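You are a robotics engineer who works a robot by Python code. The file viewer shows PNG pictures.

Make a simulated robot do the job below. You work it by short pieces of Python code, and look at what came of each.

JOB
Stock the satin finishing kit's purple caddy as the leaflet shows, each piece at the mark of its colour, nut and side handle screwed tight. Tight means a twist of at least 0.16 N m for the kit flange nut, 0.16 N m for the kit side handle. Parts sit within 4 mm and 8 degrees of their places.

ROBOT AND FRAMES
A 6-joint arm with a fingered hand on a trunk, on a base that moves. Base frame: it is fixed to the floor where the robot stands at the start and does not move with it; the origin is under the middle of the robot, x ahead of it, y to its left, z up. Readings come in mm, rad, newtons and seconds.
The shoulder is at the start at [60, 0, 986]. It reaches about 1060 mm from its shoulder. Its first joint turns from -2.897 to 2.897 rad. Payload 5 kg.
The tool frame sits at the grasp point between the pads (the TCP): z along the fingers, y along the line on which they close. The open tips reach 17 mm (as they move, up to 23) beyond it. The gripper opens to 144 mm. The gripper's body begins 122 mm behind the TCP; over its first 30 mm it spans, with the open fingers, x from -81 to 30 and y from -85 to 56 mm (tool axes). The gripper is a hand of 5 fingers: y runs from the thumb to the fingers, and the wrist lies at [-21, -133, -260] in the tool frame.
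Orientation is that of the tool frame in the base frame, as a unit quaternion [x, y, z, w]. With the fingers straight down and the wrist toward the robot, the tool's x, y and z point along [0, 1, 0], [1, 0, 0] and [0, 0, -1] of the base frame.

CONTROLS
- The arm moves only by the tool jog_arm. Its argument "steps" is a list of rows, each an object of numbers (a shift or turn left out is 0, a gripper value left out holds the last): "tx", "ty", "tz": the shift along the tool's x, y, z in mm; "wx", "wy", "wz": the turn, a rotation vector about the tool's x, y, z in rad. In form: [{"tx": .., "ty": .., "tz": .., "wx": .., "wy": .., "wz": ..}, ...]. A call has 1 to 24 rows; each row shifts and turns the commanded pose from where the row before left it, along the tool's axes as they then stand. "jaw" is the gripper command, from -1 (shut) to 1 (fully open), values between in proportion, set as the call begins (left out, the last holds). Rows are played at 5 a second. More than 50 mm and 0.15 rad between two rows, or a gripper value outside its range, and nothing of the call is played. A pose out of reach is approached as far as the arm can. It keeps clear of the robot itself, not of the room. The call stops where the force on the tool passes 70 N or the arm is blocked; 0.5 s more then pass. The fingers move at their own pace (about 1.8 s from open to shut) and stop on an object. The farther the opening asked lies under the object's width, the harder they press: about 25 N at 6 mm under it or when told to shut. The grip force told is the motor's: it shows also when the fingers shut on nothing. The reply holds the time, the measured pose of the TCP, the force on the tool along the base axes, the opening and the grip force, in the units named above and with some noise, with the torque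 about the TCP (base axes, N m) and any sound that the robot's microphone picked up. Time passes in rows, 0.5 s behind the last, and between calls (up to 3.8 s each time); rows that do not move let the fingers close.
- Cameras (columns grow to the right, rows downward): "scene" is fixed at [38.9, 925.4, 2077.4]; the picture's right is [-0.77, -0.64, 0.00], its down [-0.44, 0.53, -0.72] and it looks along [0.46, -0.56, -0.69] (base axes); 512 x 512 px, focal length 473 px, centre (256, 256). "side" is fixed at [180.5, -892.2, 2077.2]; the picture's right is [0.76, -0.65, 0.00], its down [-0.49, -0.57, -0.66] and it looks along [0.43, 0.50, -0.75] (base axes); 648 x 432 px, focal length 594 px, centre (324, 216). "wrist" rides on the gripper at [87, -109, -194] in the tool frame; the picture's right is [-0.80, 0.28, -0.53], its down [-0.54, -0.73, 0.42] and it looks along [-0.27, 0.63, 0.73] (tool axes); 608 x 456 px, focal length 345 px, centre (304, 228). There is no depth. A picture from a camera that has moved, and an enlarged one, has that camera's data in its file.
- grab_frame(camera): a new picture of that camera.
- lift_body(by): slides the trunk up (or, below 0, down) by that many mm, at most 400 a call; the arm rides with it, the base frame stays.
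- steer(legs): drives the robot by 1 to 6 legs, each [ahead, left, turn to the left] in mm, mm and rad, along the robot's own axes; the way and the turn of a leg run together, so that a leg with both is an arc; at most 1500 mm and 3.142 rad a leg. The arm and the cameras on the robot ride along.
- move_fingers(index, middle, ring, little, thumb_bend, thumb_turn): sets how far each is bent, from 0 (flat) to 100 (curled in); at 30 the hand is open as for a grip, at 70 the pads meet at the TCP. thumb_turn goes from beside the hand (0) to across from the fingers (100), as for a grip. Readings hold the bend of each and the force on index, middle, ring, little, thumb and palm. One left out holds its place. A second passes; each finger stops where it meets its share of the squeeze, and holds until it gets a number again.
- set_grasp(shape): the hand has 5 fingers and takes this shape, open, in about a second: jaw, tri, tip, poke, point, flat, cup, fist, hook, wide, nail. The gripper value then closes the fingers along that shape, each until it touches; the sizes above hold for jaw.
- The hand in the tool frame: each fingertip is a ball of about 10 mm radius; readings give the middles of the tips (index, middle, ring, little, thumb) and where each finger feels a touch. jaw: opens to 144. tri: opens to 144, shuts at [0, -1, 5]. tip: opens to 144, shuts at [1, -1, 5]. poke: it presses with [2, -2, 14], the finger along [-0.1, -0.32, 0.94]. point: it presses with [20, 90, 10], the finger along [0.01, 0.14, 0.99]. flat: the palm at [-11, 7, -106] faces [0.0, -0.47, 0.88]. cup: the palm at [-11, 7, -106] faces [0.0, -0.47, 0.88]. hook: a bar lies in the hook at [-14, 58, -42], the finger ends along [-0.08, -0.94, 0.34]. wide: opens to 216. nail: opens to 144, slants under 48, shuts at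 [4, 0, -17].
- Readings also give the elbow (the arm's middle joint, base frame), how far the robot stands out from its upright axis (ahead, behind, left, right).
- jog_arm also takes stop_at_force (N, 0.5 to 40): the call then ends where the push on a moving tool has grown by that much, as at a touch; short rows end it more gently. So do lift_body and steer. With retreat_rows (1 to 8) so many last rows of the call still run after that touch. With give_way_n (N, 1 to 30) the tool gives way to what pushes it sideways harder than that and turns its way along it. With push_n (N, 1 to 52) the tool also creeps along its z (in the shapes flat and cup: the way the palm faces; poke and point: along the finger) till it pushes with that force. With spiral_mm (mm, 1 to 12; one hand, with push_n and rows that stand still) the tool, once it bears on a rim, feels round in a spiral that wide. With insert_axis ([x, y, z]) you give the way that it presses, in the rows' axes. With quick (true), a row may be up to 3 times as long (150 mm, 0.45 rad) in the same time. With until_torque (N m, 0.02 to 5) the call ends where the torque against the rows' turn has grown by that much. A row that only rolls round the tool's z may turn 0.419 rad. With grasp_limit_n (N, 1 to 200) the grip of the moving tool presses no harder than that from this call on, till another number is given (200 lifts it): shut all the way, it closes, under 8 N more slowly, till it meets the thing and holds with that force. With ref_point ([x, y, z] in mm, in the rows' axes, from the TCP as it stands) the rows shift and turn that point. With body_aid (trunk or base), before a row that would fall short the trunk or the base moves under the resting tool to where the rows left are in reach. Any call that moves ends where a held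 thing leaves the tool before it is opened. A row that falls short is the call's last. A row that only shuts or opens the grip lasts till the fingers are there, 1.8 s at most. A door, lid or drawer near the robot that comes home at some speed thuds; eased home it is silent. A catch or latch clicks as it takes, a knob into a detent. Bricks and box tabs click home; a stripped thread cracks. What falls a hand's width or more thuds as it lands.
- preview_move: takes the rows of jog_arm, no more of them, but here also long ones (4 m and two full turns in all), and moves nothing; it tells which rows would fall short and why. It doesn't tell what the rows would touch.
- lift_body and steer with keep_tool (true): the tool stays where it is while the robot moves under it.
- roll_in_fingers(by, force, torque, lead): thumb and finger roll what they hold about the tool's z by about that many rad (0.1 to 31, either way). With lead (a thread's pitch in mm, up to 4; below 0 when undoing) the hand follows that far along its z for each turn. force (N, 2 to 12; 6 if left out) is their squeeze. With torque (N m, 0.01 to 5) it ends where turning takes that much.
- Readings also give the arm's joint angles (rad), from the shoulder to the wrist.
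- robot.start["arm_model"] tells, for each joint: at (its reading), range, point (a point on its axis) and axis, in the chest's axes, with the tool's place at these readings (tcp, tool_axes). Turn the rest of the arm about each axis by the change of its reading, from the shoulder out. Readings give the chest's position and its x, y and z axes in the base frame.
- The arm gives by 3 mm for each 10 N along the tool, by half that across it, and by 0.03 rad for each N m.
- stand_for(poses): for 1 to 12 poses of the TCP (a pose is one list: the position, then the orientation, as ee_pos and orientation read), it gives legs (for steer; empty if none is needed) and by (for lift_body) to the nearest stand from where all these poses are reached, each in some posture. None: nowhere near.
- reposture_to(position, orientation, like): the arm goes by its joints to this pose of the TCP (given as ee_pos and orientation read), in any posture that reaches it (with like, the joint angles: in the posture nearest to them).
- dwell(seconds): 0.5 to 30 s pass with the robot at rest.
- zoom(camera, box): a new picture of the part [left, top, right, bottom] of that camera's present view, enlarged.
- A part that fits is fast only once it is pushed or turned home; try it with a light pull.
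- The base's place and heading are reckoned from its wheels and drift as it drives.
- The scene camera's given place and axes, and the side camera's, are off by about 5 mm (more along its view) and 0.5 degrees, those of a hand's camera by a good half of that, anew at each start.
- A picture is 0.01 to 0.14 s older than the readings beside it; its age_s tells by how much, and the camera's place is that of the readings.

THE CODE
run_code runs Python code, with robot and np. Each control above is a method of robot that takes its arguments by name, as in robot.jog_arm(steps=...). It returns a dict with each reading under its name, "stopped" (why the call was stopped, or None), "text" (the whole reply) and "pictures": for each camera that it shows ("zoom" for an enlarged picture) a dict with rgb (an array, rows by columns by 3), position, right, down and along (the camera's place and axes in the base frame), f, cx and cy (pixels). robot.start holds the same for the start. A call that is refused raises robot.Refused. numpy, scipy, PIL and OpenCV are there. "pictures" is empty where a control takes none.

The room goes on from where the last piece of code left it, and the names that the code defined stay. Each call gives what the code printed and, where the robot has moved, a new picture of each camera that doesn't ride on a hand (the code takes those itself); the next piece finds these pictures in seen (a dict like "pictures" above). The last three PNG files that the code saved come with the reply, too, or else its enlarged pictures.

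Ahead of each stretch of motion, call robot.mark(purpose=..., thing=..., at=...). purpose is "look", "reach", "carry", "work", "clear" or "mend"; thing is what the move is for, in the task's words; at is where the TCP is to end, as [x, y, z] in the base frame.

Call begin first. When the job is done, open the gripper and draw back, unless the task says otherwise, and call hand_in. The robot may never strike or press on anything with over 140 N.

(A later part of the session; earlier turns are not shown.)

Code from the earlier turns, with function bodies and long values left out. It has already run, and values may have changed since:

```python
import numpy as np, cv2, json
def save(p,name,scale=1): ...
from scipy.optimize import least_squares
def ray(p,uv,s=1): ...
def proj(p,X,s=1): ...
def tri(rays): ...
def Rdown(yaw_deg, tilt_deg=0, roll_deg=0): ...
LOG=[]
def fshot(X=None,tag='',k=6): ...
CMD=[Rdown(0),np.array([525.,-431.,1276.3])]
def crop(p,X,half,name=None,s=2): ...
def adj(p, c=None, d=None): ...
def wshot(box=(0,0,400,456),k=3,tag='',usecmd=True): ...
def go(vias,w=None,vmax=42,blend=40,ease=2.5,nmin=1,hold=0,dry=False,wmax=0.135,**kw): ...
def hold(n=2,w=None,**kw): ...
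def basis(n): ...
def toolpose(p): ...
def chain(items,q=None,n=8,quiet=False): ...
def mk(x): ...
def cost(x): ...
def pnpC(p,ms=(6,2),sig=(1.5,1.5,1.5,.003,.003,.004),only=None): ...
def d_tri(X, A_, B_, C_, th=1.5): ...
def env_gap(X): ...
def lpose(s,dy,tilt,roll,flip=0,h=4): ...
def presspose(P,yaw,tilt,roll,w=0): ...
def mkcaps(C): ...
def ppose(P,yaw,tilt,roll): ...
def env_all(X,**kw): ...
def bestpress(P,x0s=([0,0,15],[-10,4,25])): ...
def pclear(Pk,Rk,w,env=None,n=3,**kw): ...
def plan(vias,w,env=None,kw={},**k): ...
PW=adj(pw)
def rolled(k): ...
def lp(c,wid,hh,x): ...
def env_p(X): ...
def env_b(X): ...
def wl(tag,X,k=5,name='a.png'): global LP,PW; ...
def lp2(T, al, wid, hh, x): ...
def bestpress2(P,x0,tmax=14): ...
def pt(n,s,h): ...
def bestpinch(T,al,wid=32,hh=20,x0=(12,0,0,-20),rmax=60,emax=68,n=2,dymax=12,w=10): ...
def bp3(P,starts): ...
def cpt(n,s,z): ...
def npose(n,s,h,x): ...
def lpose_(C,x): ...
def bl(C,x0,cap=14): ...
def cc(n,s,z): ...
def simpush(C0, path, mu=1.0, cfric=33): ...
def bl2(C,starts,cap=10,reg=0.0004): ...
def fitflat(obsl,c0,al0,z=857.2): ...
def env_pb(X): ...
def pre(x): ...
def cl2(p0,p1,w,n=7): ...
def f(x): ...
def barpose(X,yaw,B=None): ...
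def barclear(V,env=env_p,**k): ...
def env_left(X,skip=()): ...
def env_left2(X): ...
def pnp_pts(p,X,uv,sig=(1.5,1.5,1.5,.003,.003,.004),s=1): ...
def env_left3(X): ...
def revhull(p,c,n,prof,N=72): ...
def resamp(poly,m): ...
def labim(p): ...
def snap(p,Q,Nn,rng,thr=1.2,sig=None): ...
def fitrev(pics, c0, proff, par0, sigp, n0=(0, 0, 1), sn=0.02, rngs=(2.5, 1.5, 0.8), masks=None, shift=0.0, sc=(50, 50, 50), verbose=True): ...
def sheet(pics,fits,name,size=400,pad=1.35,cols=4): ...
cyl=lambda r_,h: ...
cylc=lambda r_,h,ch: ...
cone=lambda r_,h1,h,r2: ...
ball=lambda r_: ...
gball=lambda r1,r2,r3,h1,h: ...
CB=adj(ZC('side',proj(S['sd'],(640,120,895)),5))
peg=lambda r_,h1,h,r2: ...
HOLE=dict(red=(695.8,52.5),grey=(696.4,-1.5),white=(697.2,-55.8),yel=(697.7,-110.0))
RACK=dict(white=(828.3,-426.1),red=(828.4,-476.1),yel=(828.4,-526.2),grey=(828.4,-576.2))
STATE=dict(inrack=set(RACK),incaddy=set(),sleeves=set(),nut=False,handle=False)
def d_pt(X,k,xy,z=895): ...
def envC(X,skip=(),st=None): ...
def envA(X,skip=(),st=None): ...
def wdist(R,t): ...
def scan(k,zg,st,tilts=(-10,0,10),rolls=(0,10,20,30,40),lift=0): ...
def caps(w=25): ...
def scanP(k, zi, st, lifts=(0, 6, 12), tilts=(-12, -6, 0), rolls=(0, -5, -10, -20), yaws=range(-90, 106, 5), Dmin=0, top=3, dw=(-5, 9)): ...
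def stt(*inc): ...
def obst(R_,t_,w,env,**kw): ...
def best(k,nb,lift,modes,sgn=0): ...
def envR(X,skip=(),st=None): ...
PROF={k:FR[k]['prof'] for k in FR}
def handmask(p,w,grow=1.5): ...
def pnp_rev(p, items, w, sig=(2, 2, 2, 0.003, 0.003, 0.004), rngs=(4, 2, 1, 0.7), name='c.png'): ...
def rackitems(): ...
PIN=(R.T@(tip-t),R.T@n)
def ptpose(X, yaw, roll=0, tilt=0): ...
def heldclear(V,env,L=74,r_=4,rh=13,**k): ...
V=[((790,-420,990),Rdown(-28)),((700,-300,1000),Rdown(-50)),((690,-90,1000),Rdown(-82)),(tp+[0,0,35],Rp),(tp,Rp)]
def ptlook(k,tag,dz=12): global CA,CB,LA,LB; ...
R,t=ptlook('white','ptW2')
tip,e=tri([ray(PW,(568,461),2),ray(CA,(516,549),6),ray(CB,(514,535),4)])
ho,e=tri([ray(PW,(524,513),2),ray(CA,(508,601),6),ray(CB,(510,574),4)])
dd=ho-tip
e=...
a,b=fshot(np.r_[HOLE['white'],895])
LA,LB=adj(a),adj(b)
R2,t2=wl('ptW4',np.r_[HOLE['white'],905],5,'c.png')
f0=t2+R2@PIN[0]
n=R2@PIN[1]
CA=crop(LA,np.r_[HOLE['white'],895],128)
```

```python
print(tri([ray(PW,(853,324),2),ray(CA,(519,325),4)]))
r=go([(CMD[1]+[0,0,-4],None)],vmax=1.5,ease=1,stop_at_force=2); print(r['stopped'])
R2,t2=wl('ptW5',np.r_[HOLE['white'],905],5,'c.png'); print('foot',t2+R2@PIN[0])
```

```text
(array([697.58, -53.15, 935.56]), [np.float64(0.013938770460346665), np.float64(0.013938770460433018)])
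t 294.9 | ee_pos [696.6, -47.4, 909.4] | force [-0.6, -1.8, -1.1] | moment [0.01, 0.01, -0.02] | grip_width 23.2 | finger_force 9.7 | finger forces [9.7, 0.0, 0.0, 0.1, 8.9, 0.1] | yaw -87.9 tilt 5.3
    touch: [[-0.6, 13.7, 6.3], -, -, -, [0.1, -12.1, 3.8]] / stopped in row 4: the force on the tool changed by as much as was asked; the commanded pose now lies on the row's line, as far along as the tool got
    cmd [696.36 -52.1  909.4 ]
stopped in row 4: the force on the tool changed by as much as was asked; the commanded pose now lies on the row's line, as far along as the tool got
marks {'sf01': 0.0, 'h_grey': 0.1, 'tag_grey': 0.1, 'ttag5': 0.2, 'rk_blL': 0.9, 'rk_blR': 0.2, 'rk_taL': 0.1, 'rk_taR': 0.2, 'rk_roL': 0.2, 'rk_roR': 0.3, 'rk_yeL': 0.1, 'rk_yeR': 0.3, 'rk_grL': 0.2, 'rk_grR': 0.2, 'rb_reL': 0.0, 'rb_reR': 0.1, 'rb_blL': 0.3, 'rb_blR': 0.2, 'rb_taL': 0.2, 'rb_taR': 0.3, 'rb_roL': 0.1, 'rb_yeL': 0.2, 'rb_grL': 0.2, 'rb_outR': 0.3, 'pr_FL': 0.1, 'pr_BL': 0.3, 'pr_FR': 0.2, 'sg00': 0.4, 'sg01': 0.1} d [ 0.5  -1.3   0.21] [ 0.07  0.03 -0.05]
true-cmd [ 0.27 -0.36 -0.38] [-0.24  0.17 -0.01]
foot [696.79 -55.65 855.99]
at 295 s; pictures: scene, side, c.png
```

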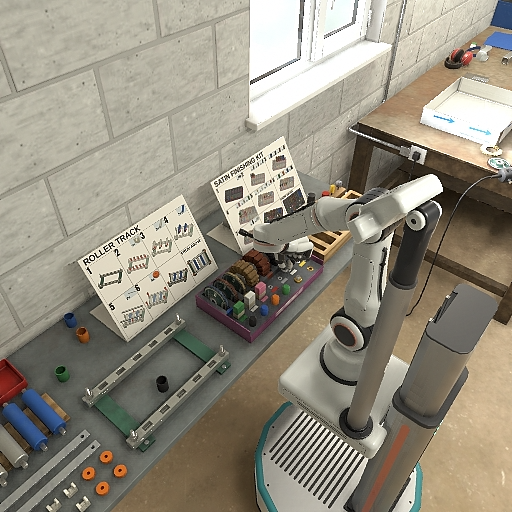

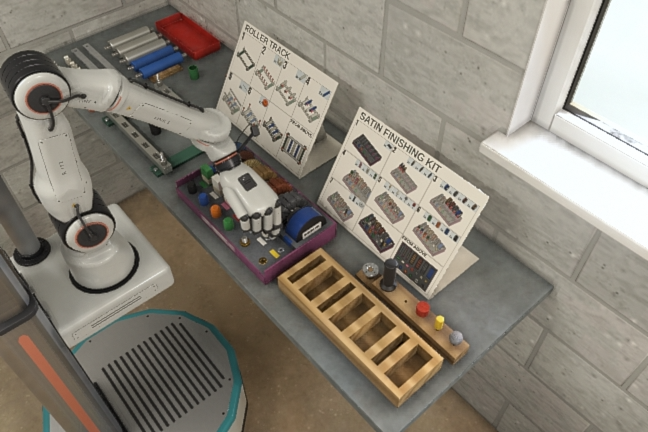

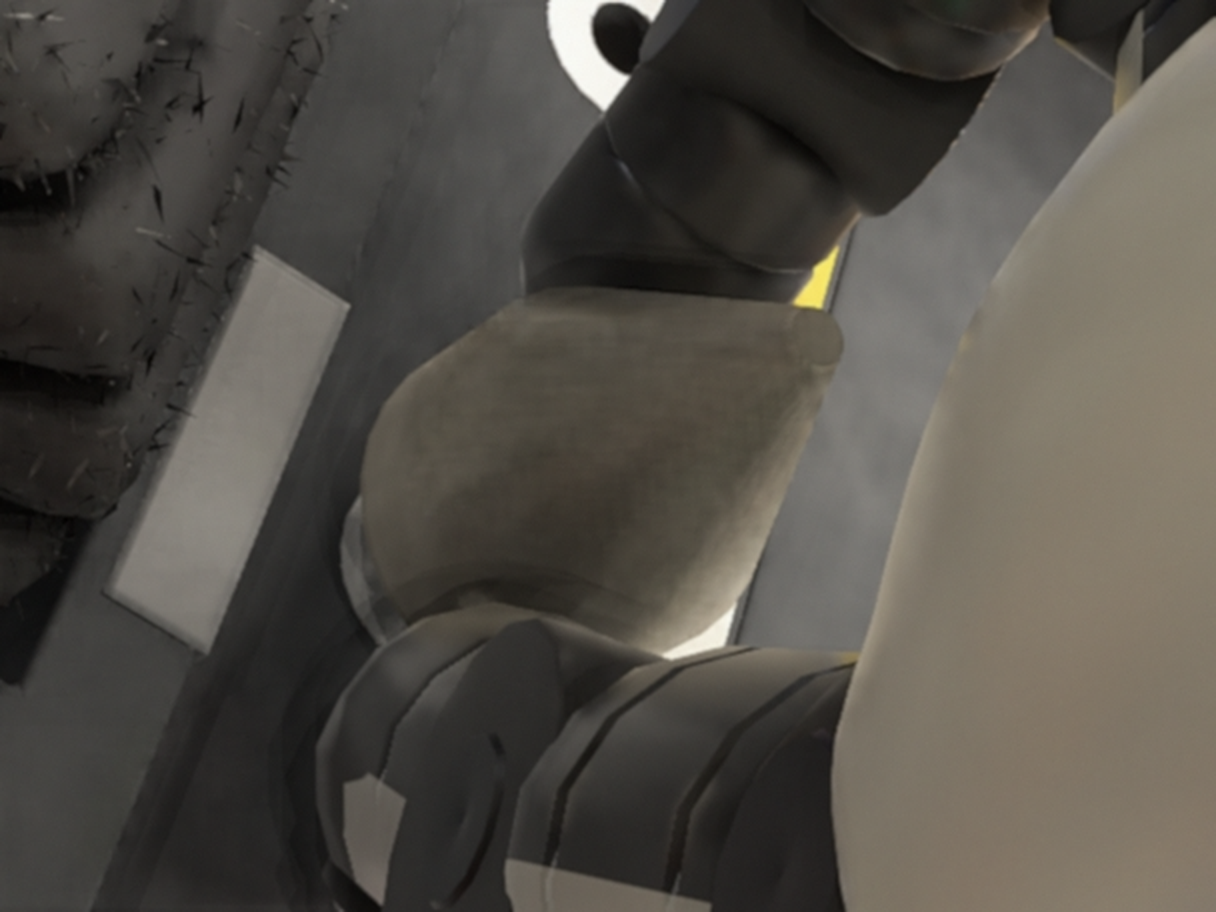

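```python
CMD[0],CMD[1]=R2,t2
robot.mark(purpose='clear',thing='white mounted point',at=[float(v) for v in CMD[1]+[0,0,50]])
STATE['incaddy'].add('white')
k='yel'; Rg=Rdown(-35,0,0); tg=np.r_[RACK[k],918]-Rg@np.array([0,-0.8,5])
c0=CMD[1].copy(); CMD[1]=c0+[0,0,45]
V=[((692,-85,985),Rdown(-82,3)),((705,-300,995),Rdown(-55)),((790,-515,990),Rdown(-38)),(tg+[0,0,55],Rg),(tg+[0,0,34],Rg)]
c=plan(V,34,envA,blend=35); chain(V); CMD[1]=c0
if c>8:
    r=go([(c0+[0,0,0.5],None),(c0+[0,0,45],None)],w=38,vmax=16,blend=0.2)
    robot.mark(purpose='reach',thing='yellow mounted point',at=[float(v) for v in tg])
    r=go(V,w=32,blend=35)
    p=wshot((0,0,400,440),3,'ptY',usecmd=False); R,t=pnp_rev(p,rackitems(),32); pnpC(p); R2,t2=toolpose(p); print('by marks',t2-CMD[1])
    a,b=fshot((697,-56,905)); LA,LB=adj(a),adj(b); save(LA,'a.png',2); save(LB,'b.png',2)
```

```text
clear [16, 18, 27, 46, 59, 70, 78, 79, 66, 56, 63, 64, 53, 42, 32, 21] min 15.9 pt_white idx0
[692 -85 985] [ 0.31 -0.22  2.3  -0.98  1.05  1.24] err 0.0 0.0 minbend 1.05
[ 705 -300  995] [ 0.88  0.06  2.01 -0.24  0.5   0.04] err 0.0 0.0 minbend 0.5
[ 790 -515  990] [ 1.04  0.74  1.05  0.09  0.9  -0.79] err 0.0 0.0 minbend 0.51
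[ 829. -527.  978.] [ 1.01  0.89  0.83  0.06  0.98 -0.81] err 0.0 0.0 minbend 0.91
[ 829. -527.  957.] [ 1.01  0.89  0.87  0.09  0.93 -0.81] err 0.0 0.0 minbend 0.93
t 296.2 | ee_pos [694.7, -48.4, 952.6] | force [0.0, -0.6, 0.0] | moment [0.02, 0.0, -0.01] | grip_width 38.5 | finger_force 0.1 | finger forces [0.1, 0.0, 0.0, 0.1, 0.1, 0.0] | yaw -87.9 tilt 5.3
    meas-cmd [-2.97  0.69 -1.42] [ 0.01 -0.08  0.04]
t 300.5 | ee_pos [828.5, -521.6, 957.6] | force [1.0, -0.6, -0.5] | moment [0.01, 0.0, 0.01] | grip_width 32.4 | finger_force 0.2 | finger forces [0.0, 0.0, 0.0, 0.0, 0.0, 0.0] | yaw -35.3 tilt 0.3
    meas-cmd [-1.92  1.58  0.6 ] [ 0.21 -0.15 -0.27]
d [ 0.36 -1.86  0.26] [ 0.15  0.01 -0.02] pts [47, 27, 60] med 0.04810386230376227
true-cmd [-1.06  0.53  0.71] [ 0.31 -0.09 -0.13]
marks {'sf06': 0.1, 'sf16': 0.0, 'sf26': 0.1, 'rb_grL': 0.1, 'sg02': 0.1, 'sg22': 0.0} d [ 0.14 -1.04 -0.3 ] [-0.04  0.02  0.08]
by marks [-1.08  0.77  0.59]
at 301 s; pictures: scene, side, c.png, a.png, b.png
```

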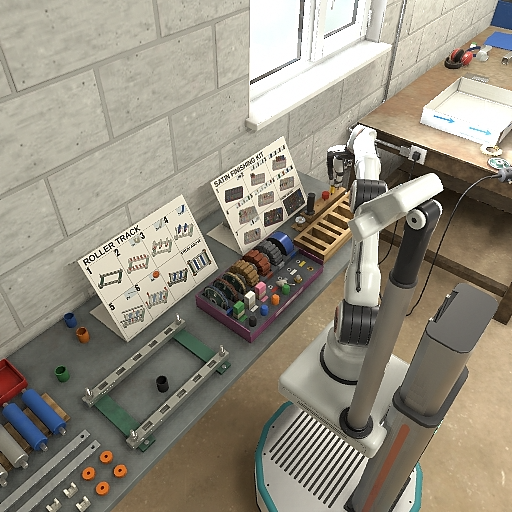

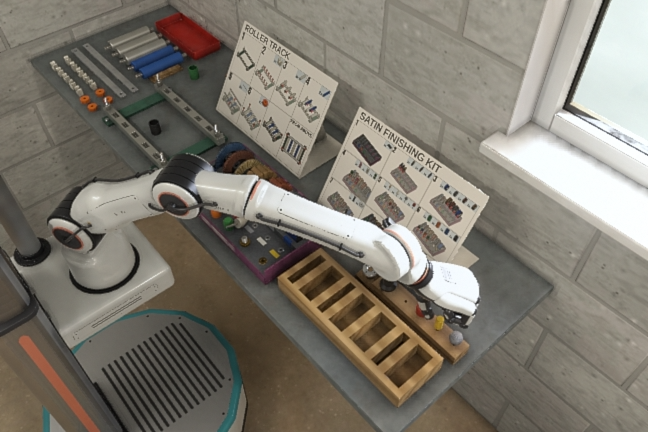

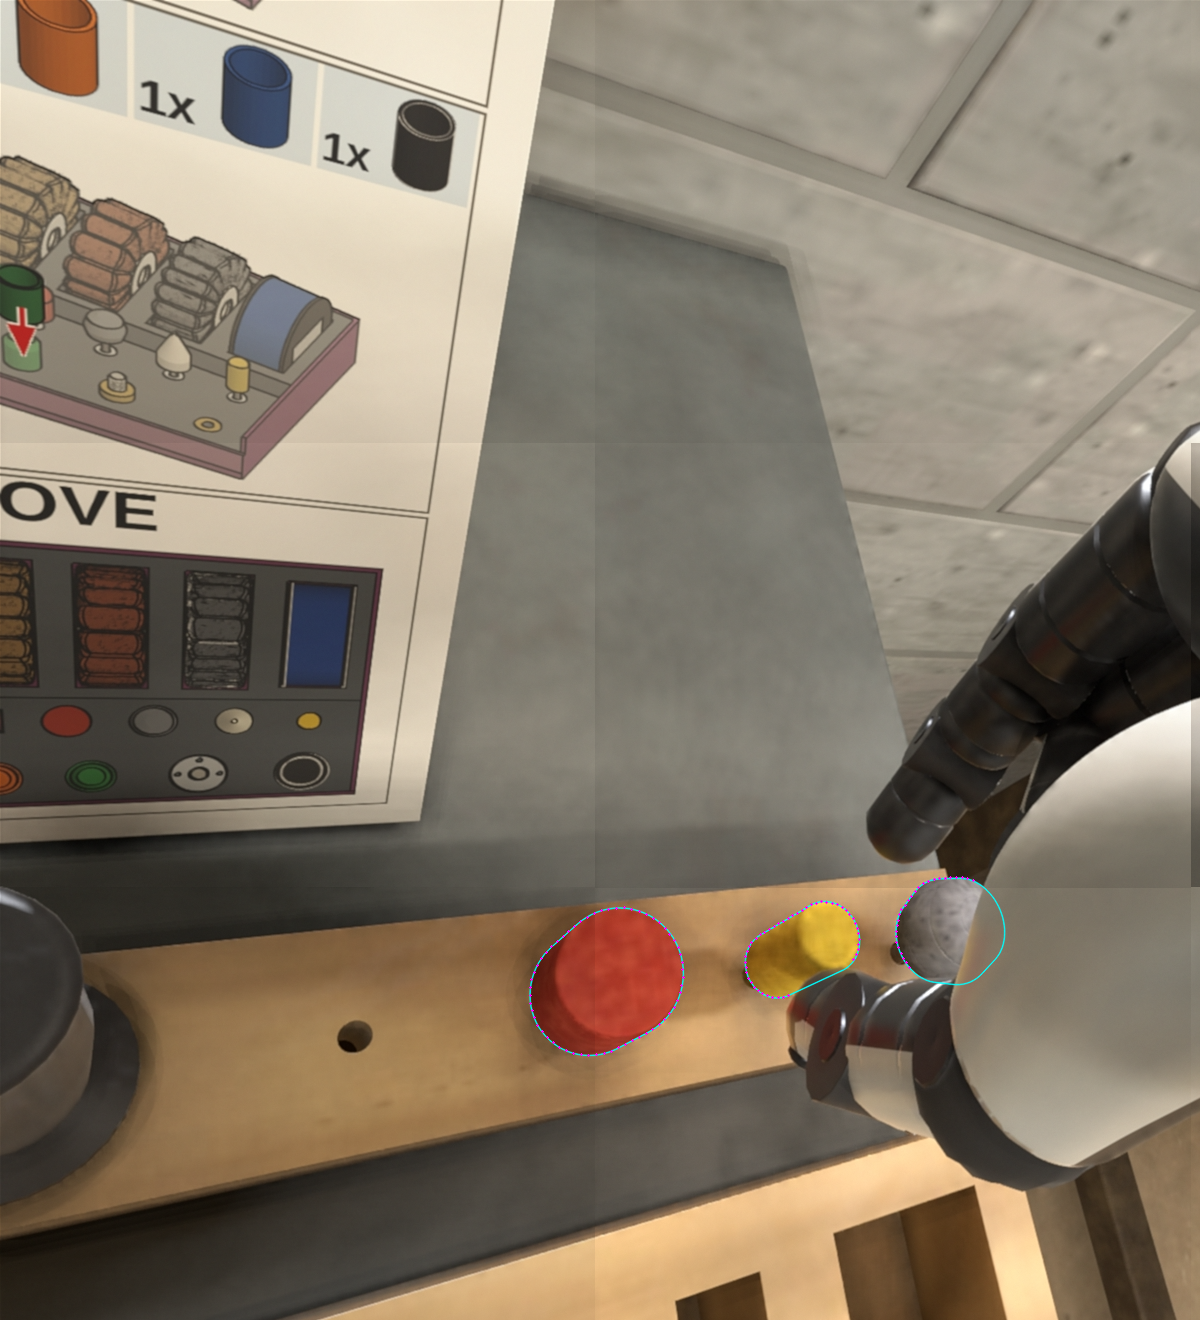

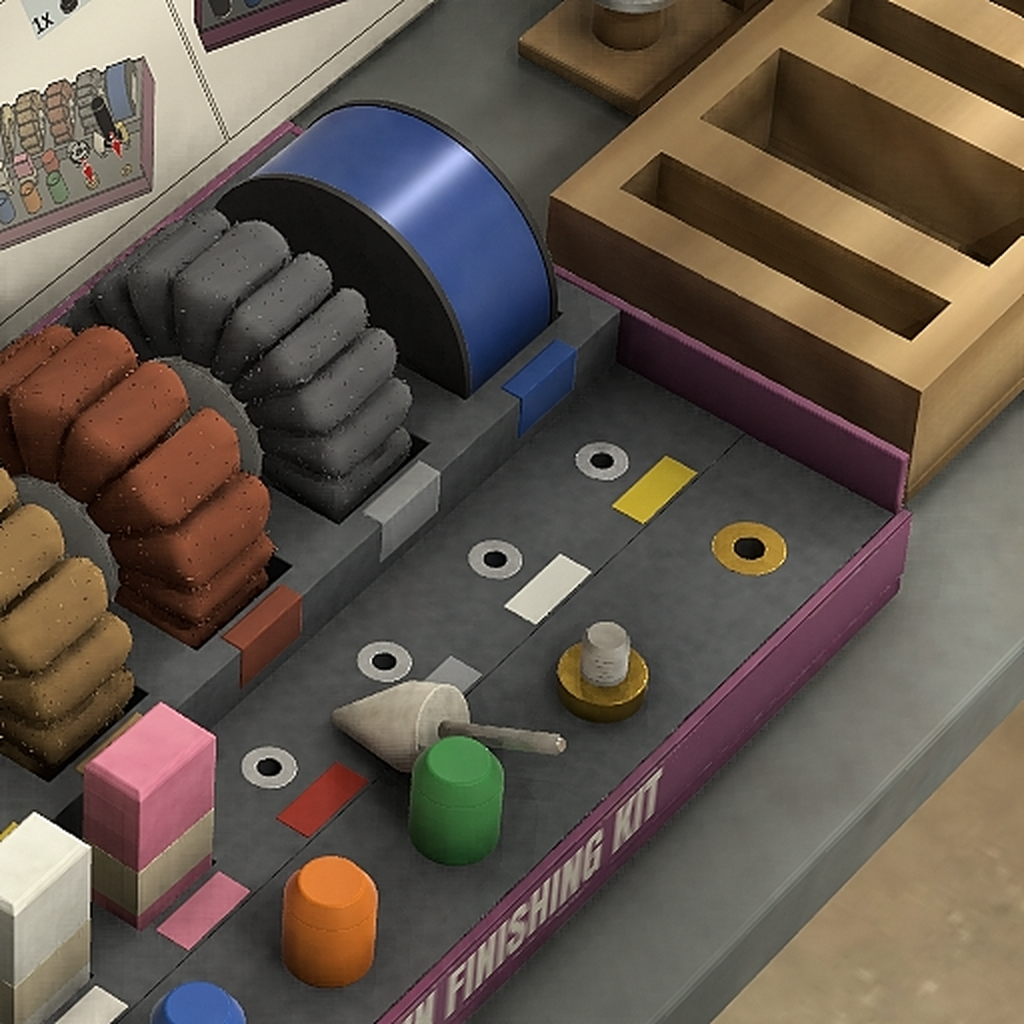

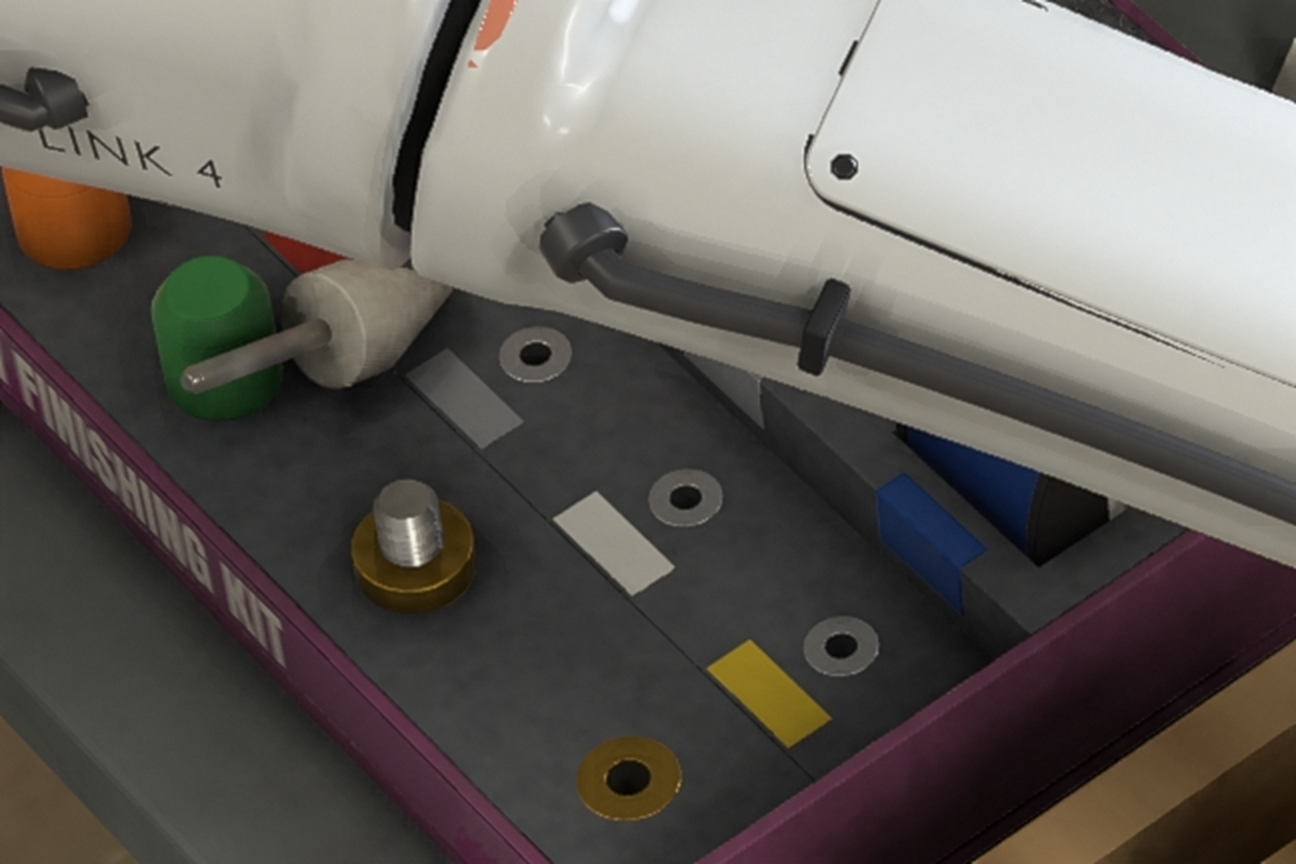

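```python
RY,tY=R,(t+t2)/2
STATE['incaddy'].discard('white')
print([(n,{k:v for k,v in kw.items() if k!='steps'},[ (round(s.get('tx',0),1),round(s.get('ty',0),1),round(s.get('tz',0),1)) for s in kw['steps']][:5]) for n,kw,_ in LOG[-2:]]); print(LOG[-2][2]['text']); print(LOG[-1][2]['text'])
st_,e=tri([ray(LA,(558,744),2),ray(LB,(190,380),2)]); print('shank tip',st_,e)
sb,e=tri([ray(LA,(447,729),2),ray(LB,(321,331),2)]); print('shank base',sb,e)
n=(sb-st_)/np.linalg.norm(sb-st_); print(n,np.linalg.norm(sb-st_))
FW=fitrev([LA,LB],sb,lambda:PROF['white'],(),(),n0=n,sn=0.05,rngs=(1.5,1,0.7))
sheet([LA,LB],[FW],'a.png',500,pad=2.2,cols=2)
```

```text
[('jog_arm', {'jaw': -0.4722222222222222}, [(-0.1, 0.6, -6.9), (-0.3, 1.4, -15.5), (-0.3, 1.4, -15.5), (-0.1, 0.6, -6.9)]), ('jog_arm', {'jaw': -0.5555555555555556}, [(-1.5, 8.5, -6.7), (-3.6, 21.8, -14.7), (-4.3, 40.2, -9.9), (-6.7, 41.2, -3.8), (-10.4, 40.5, -3.3)])]
t: 296.2
ee_pos: [694.7, -48.4, 952.6]
orientation: [0.999, 0.018, -0.007, 0.046]
force: [0.0, -0.6, 0.0]
moment: [0.02, 0.0, -0.01]
grip_width: 38.5
finger_force: 0.1
shape: tip
bend: [59.0, 96.0, 98.0, 99.0, 60.0, 100.0]
finger forces: [0.1, 0.0, 0.0, 0.1, 0.1, 0.0]
fingertips: [[1.0, 29.4, 6.8], [-12.5, -7.5, -74.0], [-36.0, -8.7, -85.4], [-51.7, -10.7, -92.3], [-0.2, -30.2, 3.9]]
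joint angles: [0.086, -0.129, 0.0, 2.365, -1.227, 1.215, 1.641]
elbow: [325.2, 138.3, 1422.6]
joints allow a turn about the tool's z of: [2.618, -0.873]
trunk travel left (down, up): [-475.0, 115.0]
robot x, y, heading: [272.5, 137.1, -0.0]
stands out: [525.0, 319.0, 319.0, 319.0]
chest position: [273.4, 138.2, 1066.1]
chest axes: [[1.0, -0.0009, -0.0004], [0.0009, 1.0, -0.0002], [0.0004, 0.0002, 1.0]]
t: 300.5
ee_pos: [828.5, -521.6, 957.6]
orientation: [0.888, 0.46, 0.002, -0.001]
force: [1.0, -0.6, -0.5]
moment: [0.01, 0.0, 0.01]
grip_width: 32.4
finger_force: 0.2
shape: tip
bend: [61.0, 93.0, 95.0, 96.0, 62.0, 100.0]
finger forces: [0.0, 0.0, 0.0, 0.0, 0.0, 0.0]
fingertips: [[1.2, 25.5, 4.9], [-12.4, -5.2, -66.5], [-34.8, -10.5, -79.1], [-52.2, -12.7, -87.1], [-0.4, -26.8, 4.4]]
joint angles: [1.014, 0.869, 0.0, 0.911, 0.101, 0.916, -0.815]
elbow: [485.3, -116.3, 1262.8]
joints allow a turn about the tool's z of: [1.396, -0.349]
trunk travel left (down, up): [-475.0, 115.0]
robot x, y, heading: [272.5, 137.1, -0.0]
stands out: [617.0, 319.0, 319.0, 750.0]
chest position: [273.7, 135.5, 1066.3]
chest axes: [[1.0, -0.0009, -0.0008], [0.0009, 1.0, 0.0015], [0.0008, -0.0015, 1.0]]
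shank tip [622.44  16.61 912.91] [np.float64(0.15545134907187597), np.float64(0.15545134907204336)]
shank base [657.19  20.92 898.35] [np.float64(0.02893811907066857), np.float64(0.02893811907087693)]
[ 0.92  0.11 -0.38] 37.92588328478816
c [657.94  21.4  897.58] n [ 0.91  0.12 -0.39] par [] shifts  pts [47, 52] med 0.07865000227528483
at 301 s; pictures: a.png
```

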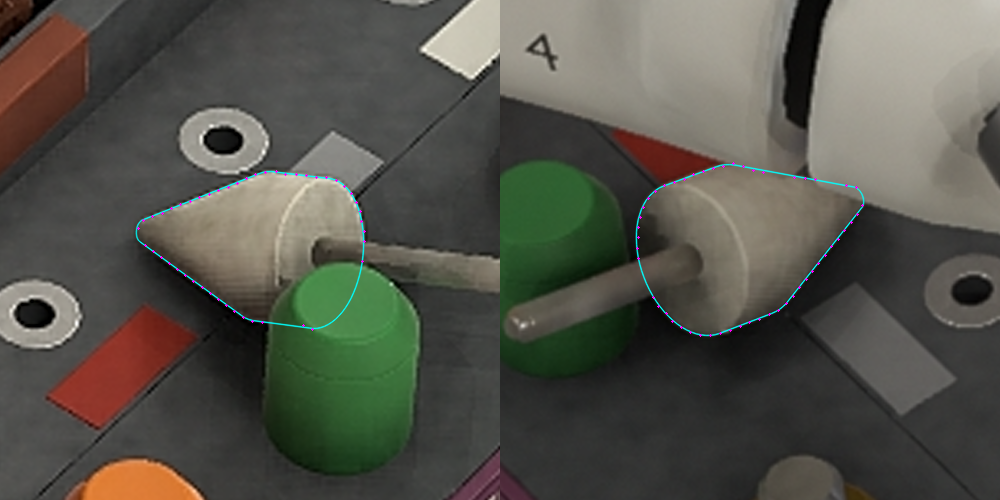

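```python
LW=dict(c=FW['c'].copy(),n=FW['n'].copy())
CMD[0],CMD[1]=RY,tY
r=go([(tg,Rg)],vmax=20)
r=hold(2,w=0,grasp_limit_n=10)
ok=r['finger forces'][0]>5 and r['finger forces'][4]>5 and 11<r['grip_width']<19
if ok:
    robot.mark(purpose='carry',thing='yellow mounted point',at=[float(v) for v in np.r_[HOLE['yel'],923]])
    r=go([(CMD[1]+[0,0,48],None)],vmax=14); STATE['inrack'].discard('yel')
R,t=wl('ptYl',(828,-526,938),4.5,'c.png')
a,b=fshot((828,-526,935)); LA,LB=adj(a),adj(b); CA=crop(LA,(828,-526,930),110,'a.png',4); CB=crop(LB,(828,-526,930),160,'b.png',3)
```

```text
t 301.4 | ee_pos [828.6, -523.2, 920.7] | force [0.3, -0.6, 0.3] | moment [-0.02, -0.01, -0.02] | grip_width 32.4 | finger_force 0.1 | finger forces [0.0, 0.0, 0.0, 0.0, 0.1, 0.1] | yaw -34.6 tilt 0.3
    meas-cmd [-1.82 -0.02 -2.3 ] [-0.15 -0.21  0.4 ]
t 303.1 | ee_pos [828.6, -523.0, 920.5] | force [0.1, -0.1, 0.0] | moment [0.0, 0.0, -0.01] | grip_width 13.4 | finger_force 10.3 | finger forces [9.6, 0.0, 0.0, 0.0, 9.6, 0.0] | yaw -34.8 tilt 0.3
    mean force: [-0.02, 0.14, 0.2] / touch: [[1.2, 9.3, 6.2], -, -, -, [0.3, -8.9, 3.4]]
t 304.8 | ee_pos [829.8, -522.1, 967.7] | force [-0.4, -0.7, 0.1] | moment [-0.01, 0.01, 0.0] | grip_width 13.4 | finger_force 9.7 | finger forces [9.6, 0.1, 0.0, 0.0, 9.5, 0.0] | yaw -34.8 tilt 0.2
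    touch: [[1.5, 9.2, 6.2], -, -, -, [1.1, -8.1, 4.0]]
    meas-cmd [-0.62  1.08 -3.3 ] [-0.05 -0.15  0.24]
marks {'sf06': 0.1, 'sf16': 0.0, 'sf26': 0.1, 'rb_grL': 0.1, 'sg02': 0.1, 'sg12': 0.1, 'sg22': 0.0} d [ 0.98 -1.52  0.42] [-0.04 -0.05  0.07]
true-cmd [ 1.26 -0.29 -2.61] [-0.11 -0.23  0.39]
at 305 s; pictures: scene, side, c.png, a.png, b.png
```

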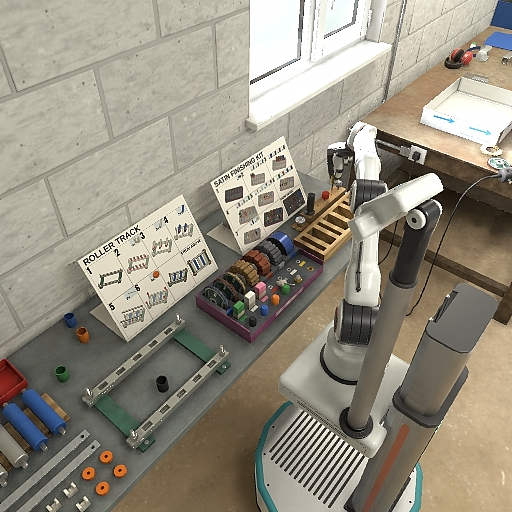

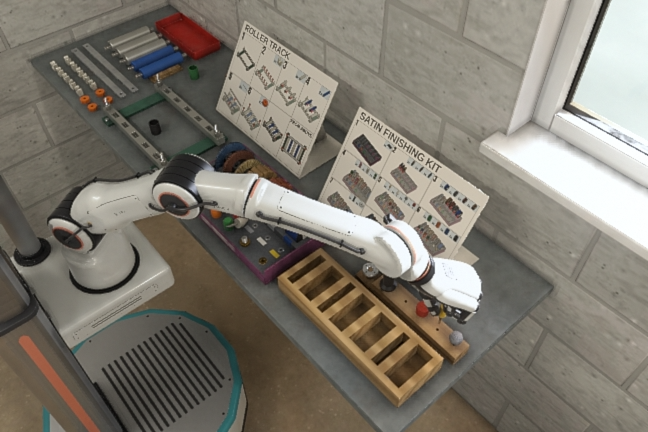

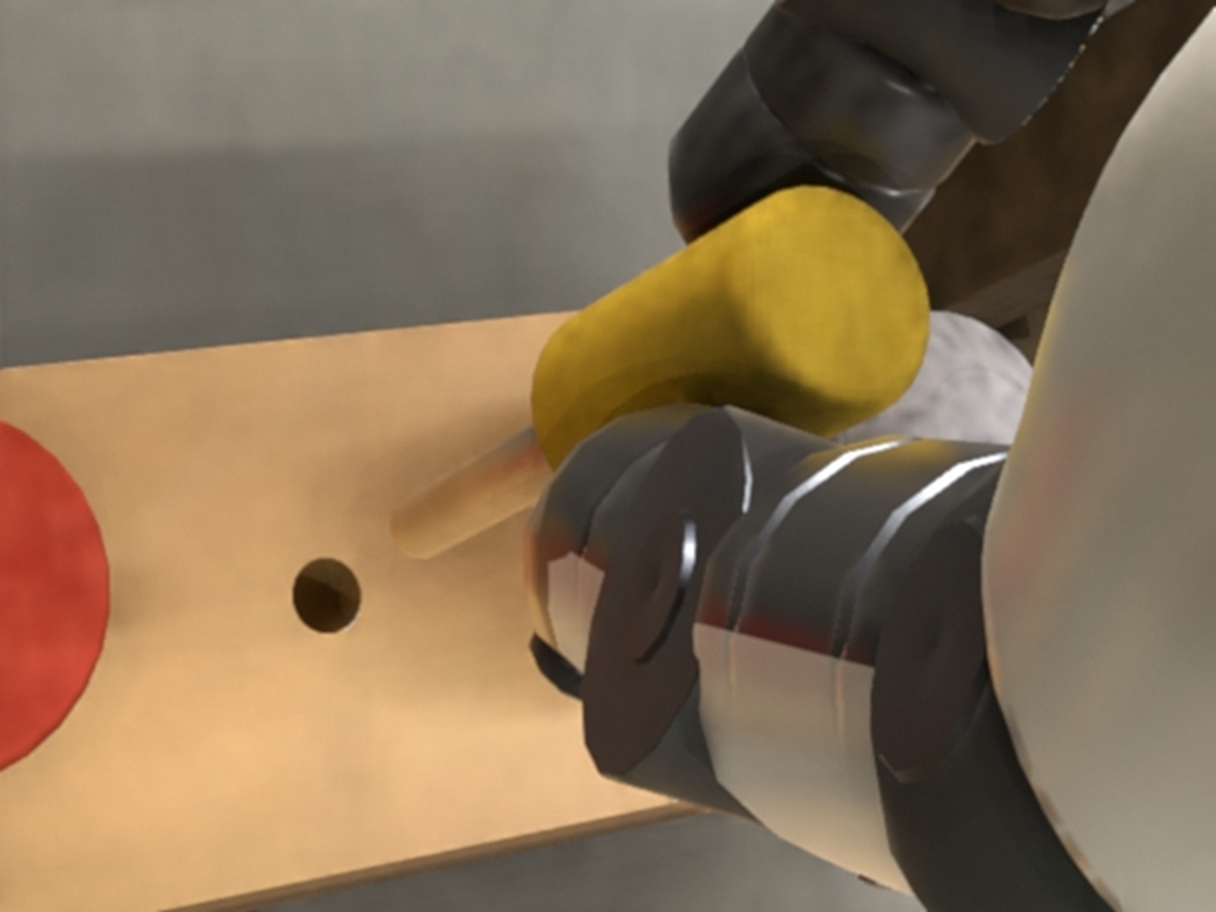

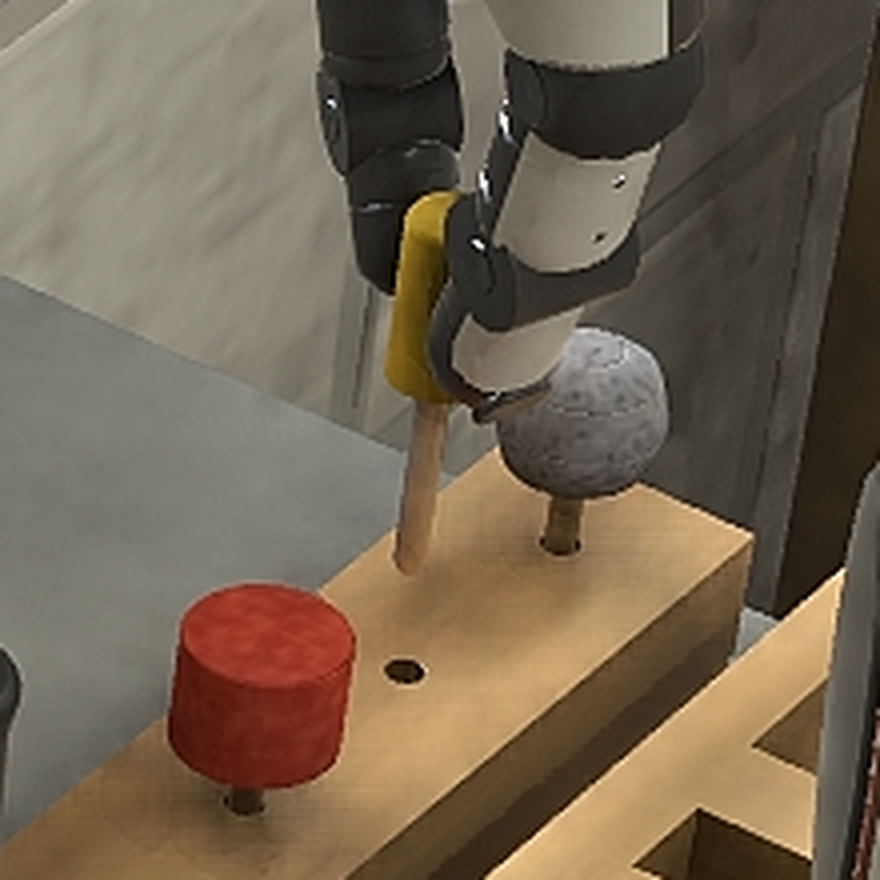

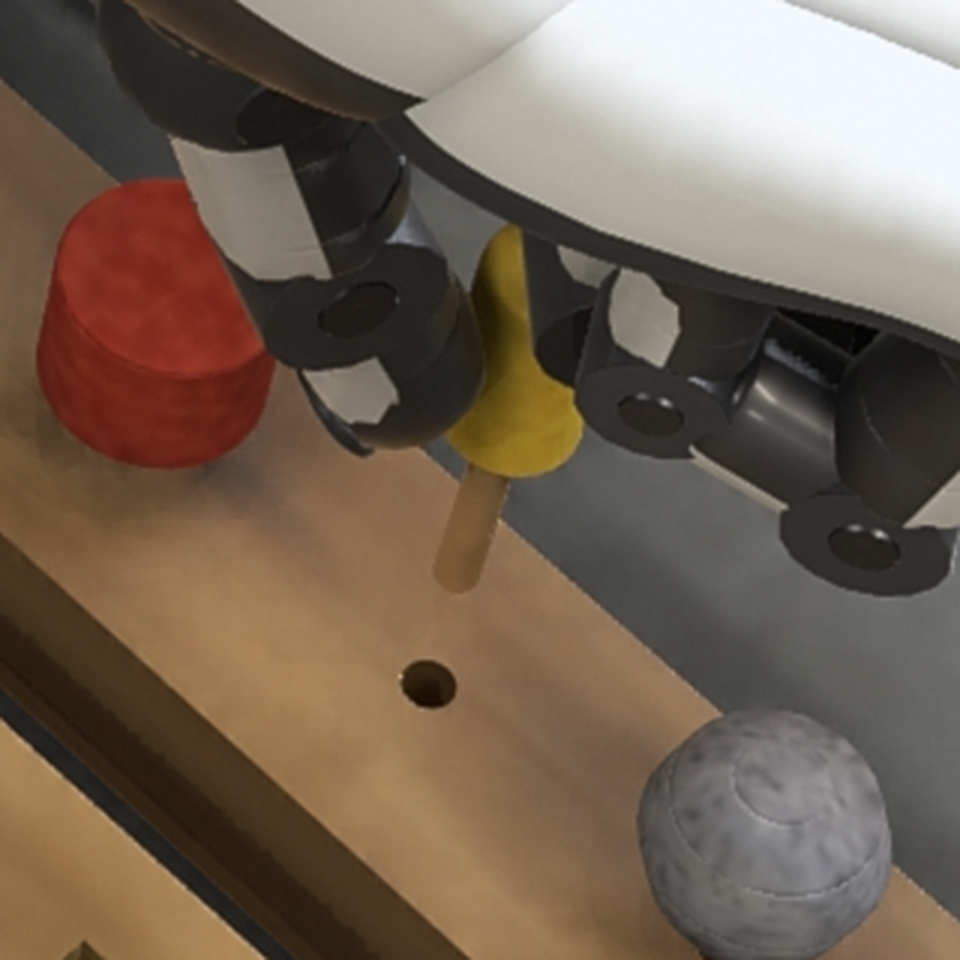

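```python
def fitaxis(obs,c0,n0=(0,0,1)):
    # obs: (picture, scale, height above the foot, uv)
    n0=np.array(n0,float); a_,b_=basis(n0)
    def f(x):
        n=n0+x[3]*a_+x[4]*b_; n/=np.linalg.norm(n)
        return np.concatenate([(proj(p,x[:3]+n*h,s)-uv)/s*((x[:3]-p['position'])@p['along'])/p['f'] for p,s,h,uv in obs])
    s=least_squares(f,np.r_[c0,0,0]); n=n0+s.x[3]*a_+s.x[4]*b_; n/=np.linalg.norm(n); print('foot',s.x[:3],'axis',n.round(3).tolist(),'res',s.fun.round(1)); return s.x[:3],n
tip,n=fitaxis([(PW,2,0,(415,531)),(CA,4,0,(410,561)),(CB,3,0,(457,574)),(PW,2,69,(833,297)),(CB,3,37.3,(513,421))],(828,-526,903))
F=fitrev([PW,CA,CB],tip+37.3*n,lambda:PROF['yel'],(),(),n0=n,sn=0.02,rngs=(1.0,0.7),sc=(1,1,1)); sheet([PW,CA,CB],[F],'a.png',400,cols=3)
n=(F['c']+F['n']*16-tip); n/=np.linalg.norm(n); print(n)
CMD[0],CMD[1]=R,t; PIN=(R.T@(tip-t),R.T@n); print(PIN)
tp,Rp=ptpose((*HOLE['yel'],885.5),-72)
V=[((785,-505,1000),Rdown(-38)),((700,-320,1010),Rdown(-52)),(tp+[-3,-25,55],Rdown(-69)),(tp+[0,0,28],Rp),(tp,Rp)]
plan(V,14,envA,blend=30); heldclear(V,envA,L=69,rh=9,blend=30); chain(V); print(tp, wdist(Rp,tp),wdist(Rp,tp-[0,0,28]))
```

```text
foot [ 830.02 -524.86  904.17] axis [0.02, -0.034, 0.999] res [ 0.1 -0.5  0.1  0.2 -0.2  0.2  0.2 -0.1 -0.3 -0. ]
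c [ 830.69 -525.84  942.58] n [ 0.02 -0.03  1.  ] par [] shifts  pts [46, 44, 33] med 0.10163835292431693
[ 0.02 -0.03  1.  ]
(array([ 1.51, -1.72, 64.22]), array([-0.01,  0.03, -1.  ]))
clear [40, 46, 65, 72, 83, 72, 74, 89, 94, 93, 85, 71, 50, 33, 27] min 26.8 ro idx0
held [23, 26, 29, 40, 42, 44, 46, 48, 48, 47, 45, 36, 30, 15, 4] min 15.3
[ 785 -505 1000] [ 1.04  0.69  1.11  0.1   0.88 -0.78] err 0.0 0.0 minbend 0.88
[ 700 -320 1010] [ 0.93  0.07  1.96 -0.11  0.54 -0.19] err 0.0 0.0 minbend 0.54
[ 694. -135. 1005.] [ 0.47 -0.26  2.31 -0.88  0.81  0.95] err 0.0 0.0 minbend 0.53
[ 697. -110.  978.] [ 0.36 -0.24  2.37 -1.06  0.86  1.23] err 0.0 0.0 minbend 0.82
[ 697. -110.  950.] [ 0.36 -0.19  2.41 -1.11  0.79  1.34] err 0.0 0.0 minbend 0.79
[ 696.79 -109.85  949.75] 353.00404056610085 342.91496123797486
at 305 s; pictures: a.png
```

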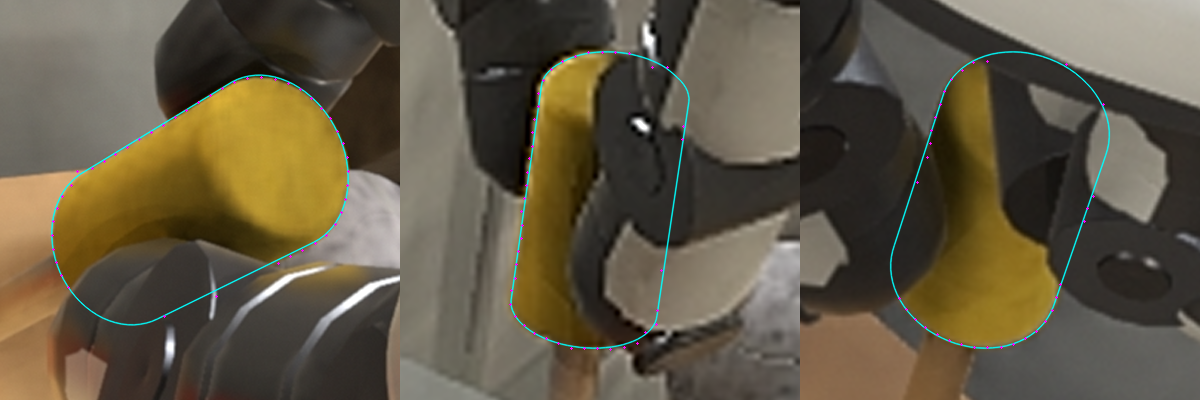

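```python
tp,Rp=ptpose((*HOLE['yel'],885),-75)
V=[((785,-505,1000),Rdown(-38)),((700,-320,1010),Rdown(-53)),(tp+[-3,-25,55],Rdown(-72)),(tp+[0,0,28],Rp),(tp,Rp)]
r=go(V,blend=30)
R,t=ptlook('yel','ptY2')
```

```text
t 308.7 | ee_pos [697.3, -107.8, 949.1] | force [1.1, 0.0, -0.8] | moment [-0.02, -0.03, 0.0] | grip_width 13.9 | finger_force 10.1 | finger forces [9.9, 0.0, 0.0, 0.0, 10.0, 0.0] | yaw -75.1 tilt 2.2
    touch: [[1.3, 8.7, 5.7], -, -, -, [1.8, -8.6, 4.1]]
    meas-cmd [-0.58 -1.38 -0.15] [-0.13  0.31 -0.1 ]
marks {'sf01': 0.0, 'sf02': 0.2, 'sf03': 0.0, 'sf04': 0.1, 'sf05': 0.0, 'sf06': 0.1, 'sf11': 0.1, 'h_white': 0.2, 'h_yel': 0.2, 'tag_white2': 0.1, 'ttag5': 0.2, 'rb_reL': 0.0, 'rb_reR': 0.1, 'rb_blL': 0.2, 'rb_blR': 0.2, 'rb_taL': 0.1, 'rb_taR': 0.2, 'rb_roL': 0.0, 'rb_yeL': 0.2, 'rb_grL': 0.1, 'rb_outR': 0.5, 'nh0': 1.0, 'nh2': 0.2, 'pr_FL': 0.1, 'pr_BL': 0.1, 'pr_FR': 0.2, 'sg00': 0.3, 'sg10': 0.1, 'sg20': 0.1, 'sg01': 0.0, 'sg11': 0.0, 'sg21': 0.0, 'sg02': 0.0, 'sg12': 0.0, 'sg22': 0.0} d [-0.43 -1.76  0.16] [0.1  0.04 0.01]
true-cmd [-0.17 -2.68 -0.14] [-0.    0.38 -0.12]
foot [ 697.1  -112.69  884.86] axis [0.01 0.   1.  ]
CA foot [528. 558.] +25 [544. 377.] hole [504. 597.]
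CB foot [516. 567.] +25 [503. 419.] hole [507. 571.]
PW foot [582. 462.] +25 [758. 365.] hole [528. 499.]
at 309 s; pictures: scene, side, c.png, a.png, b.png
```

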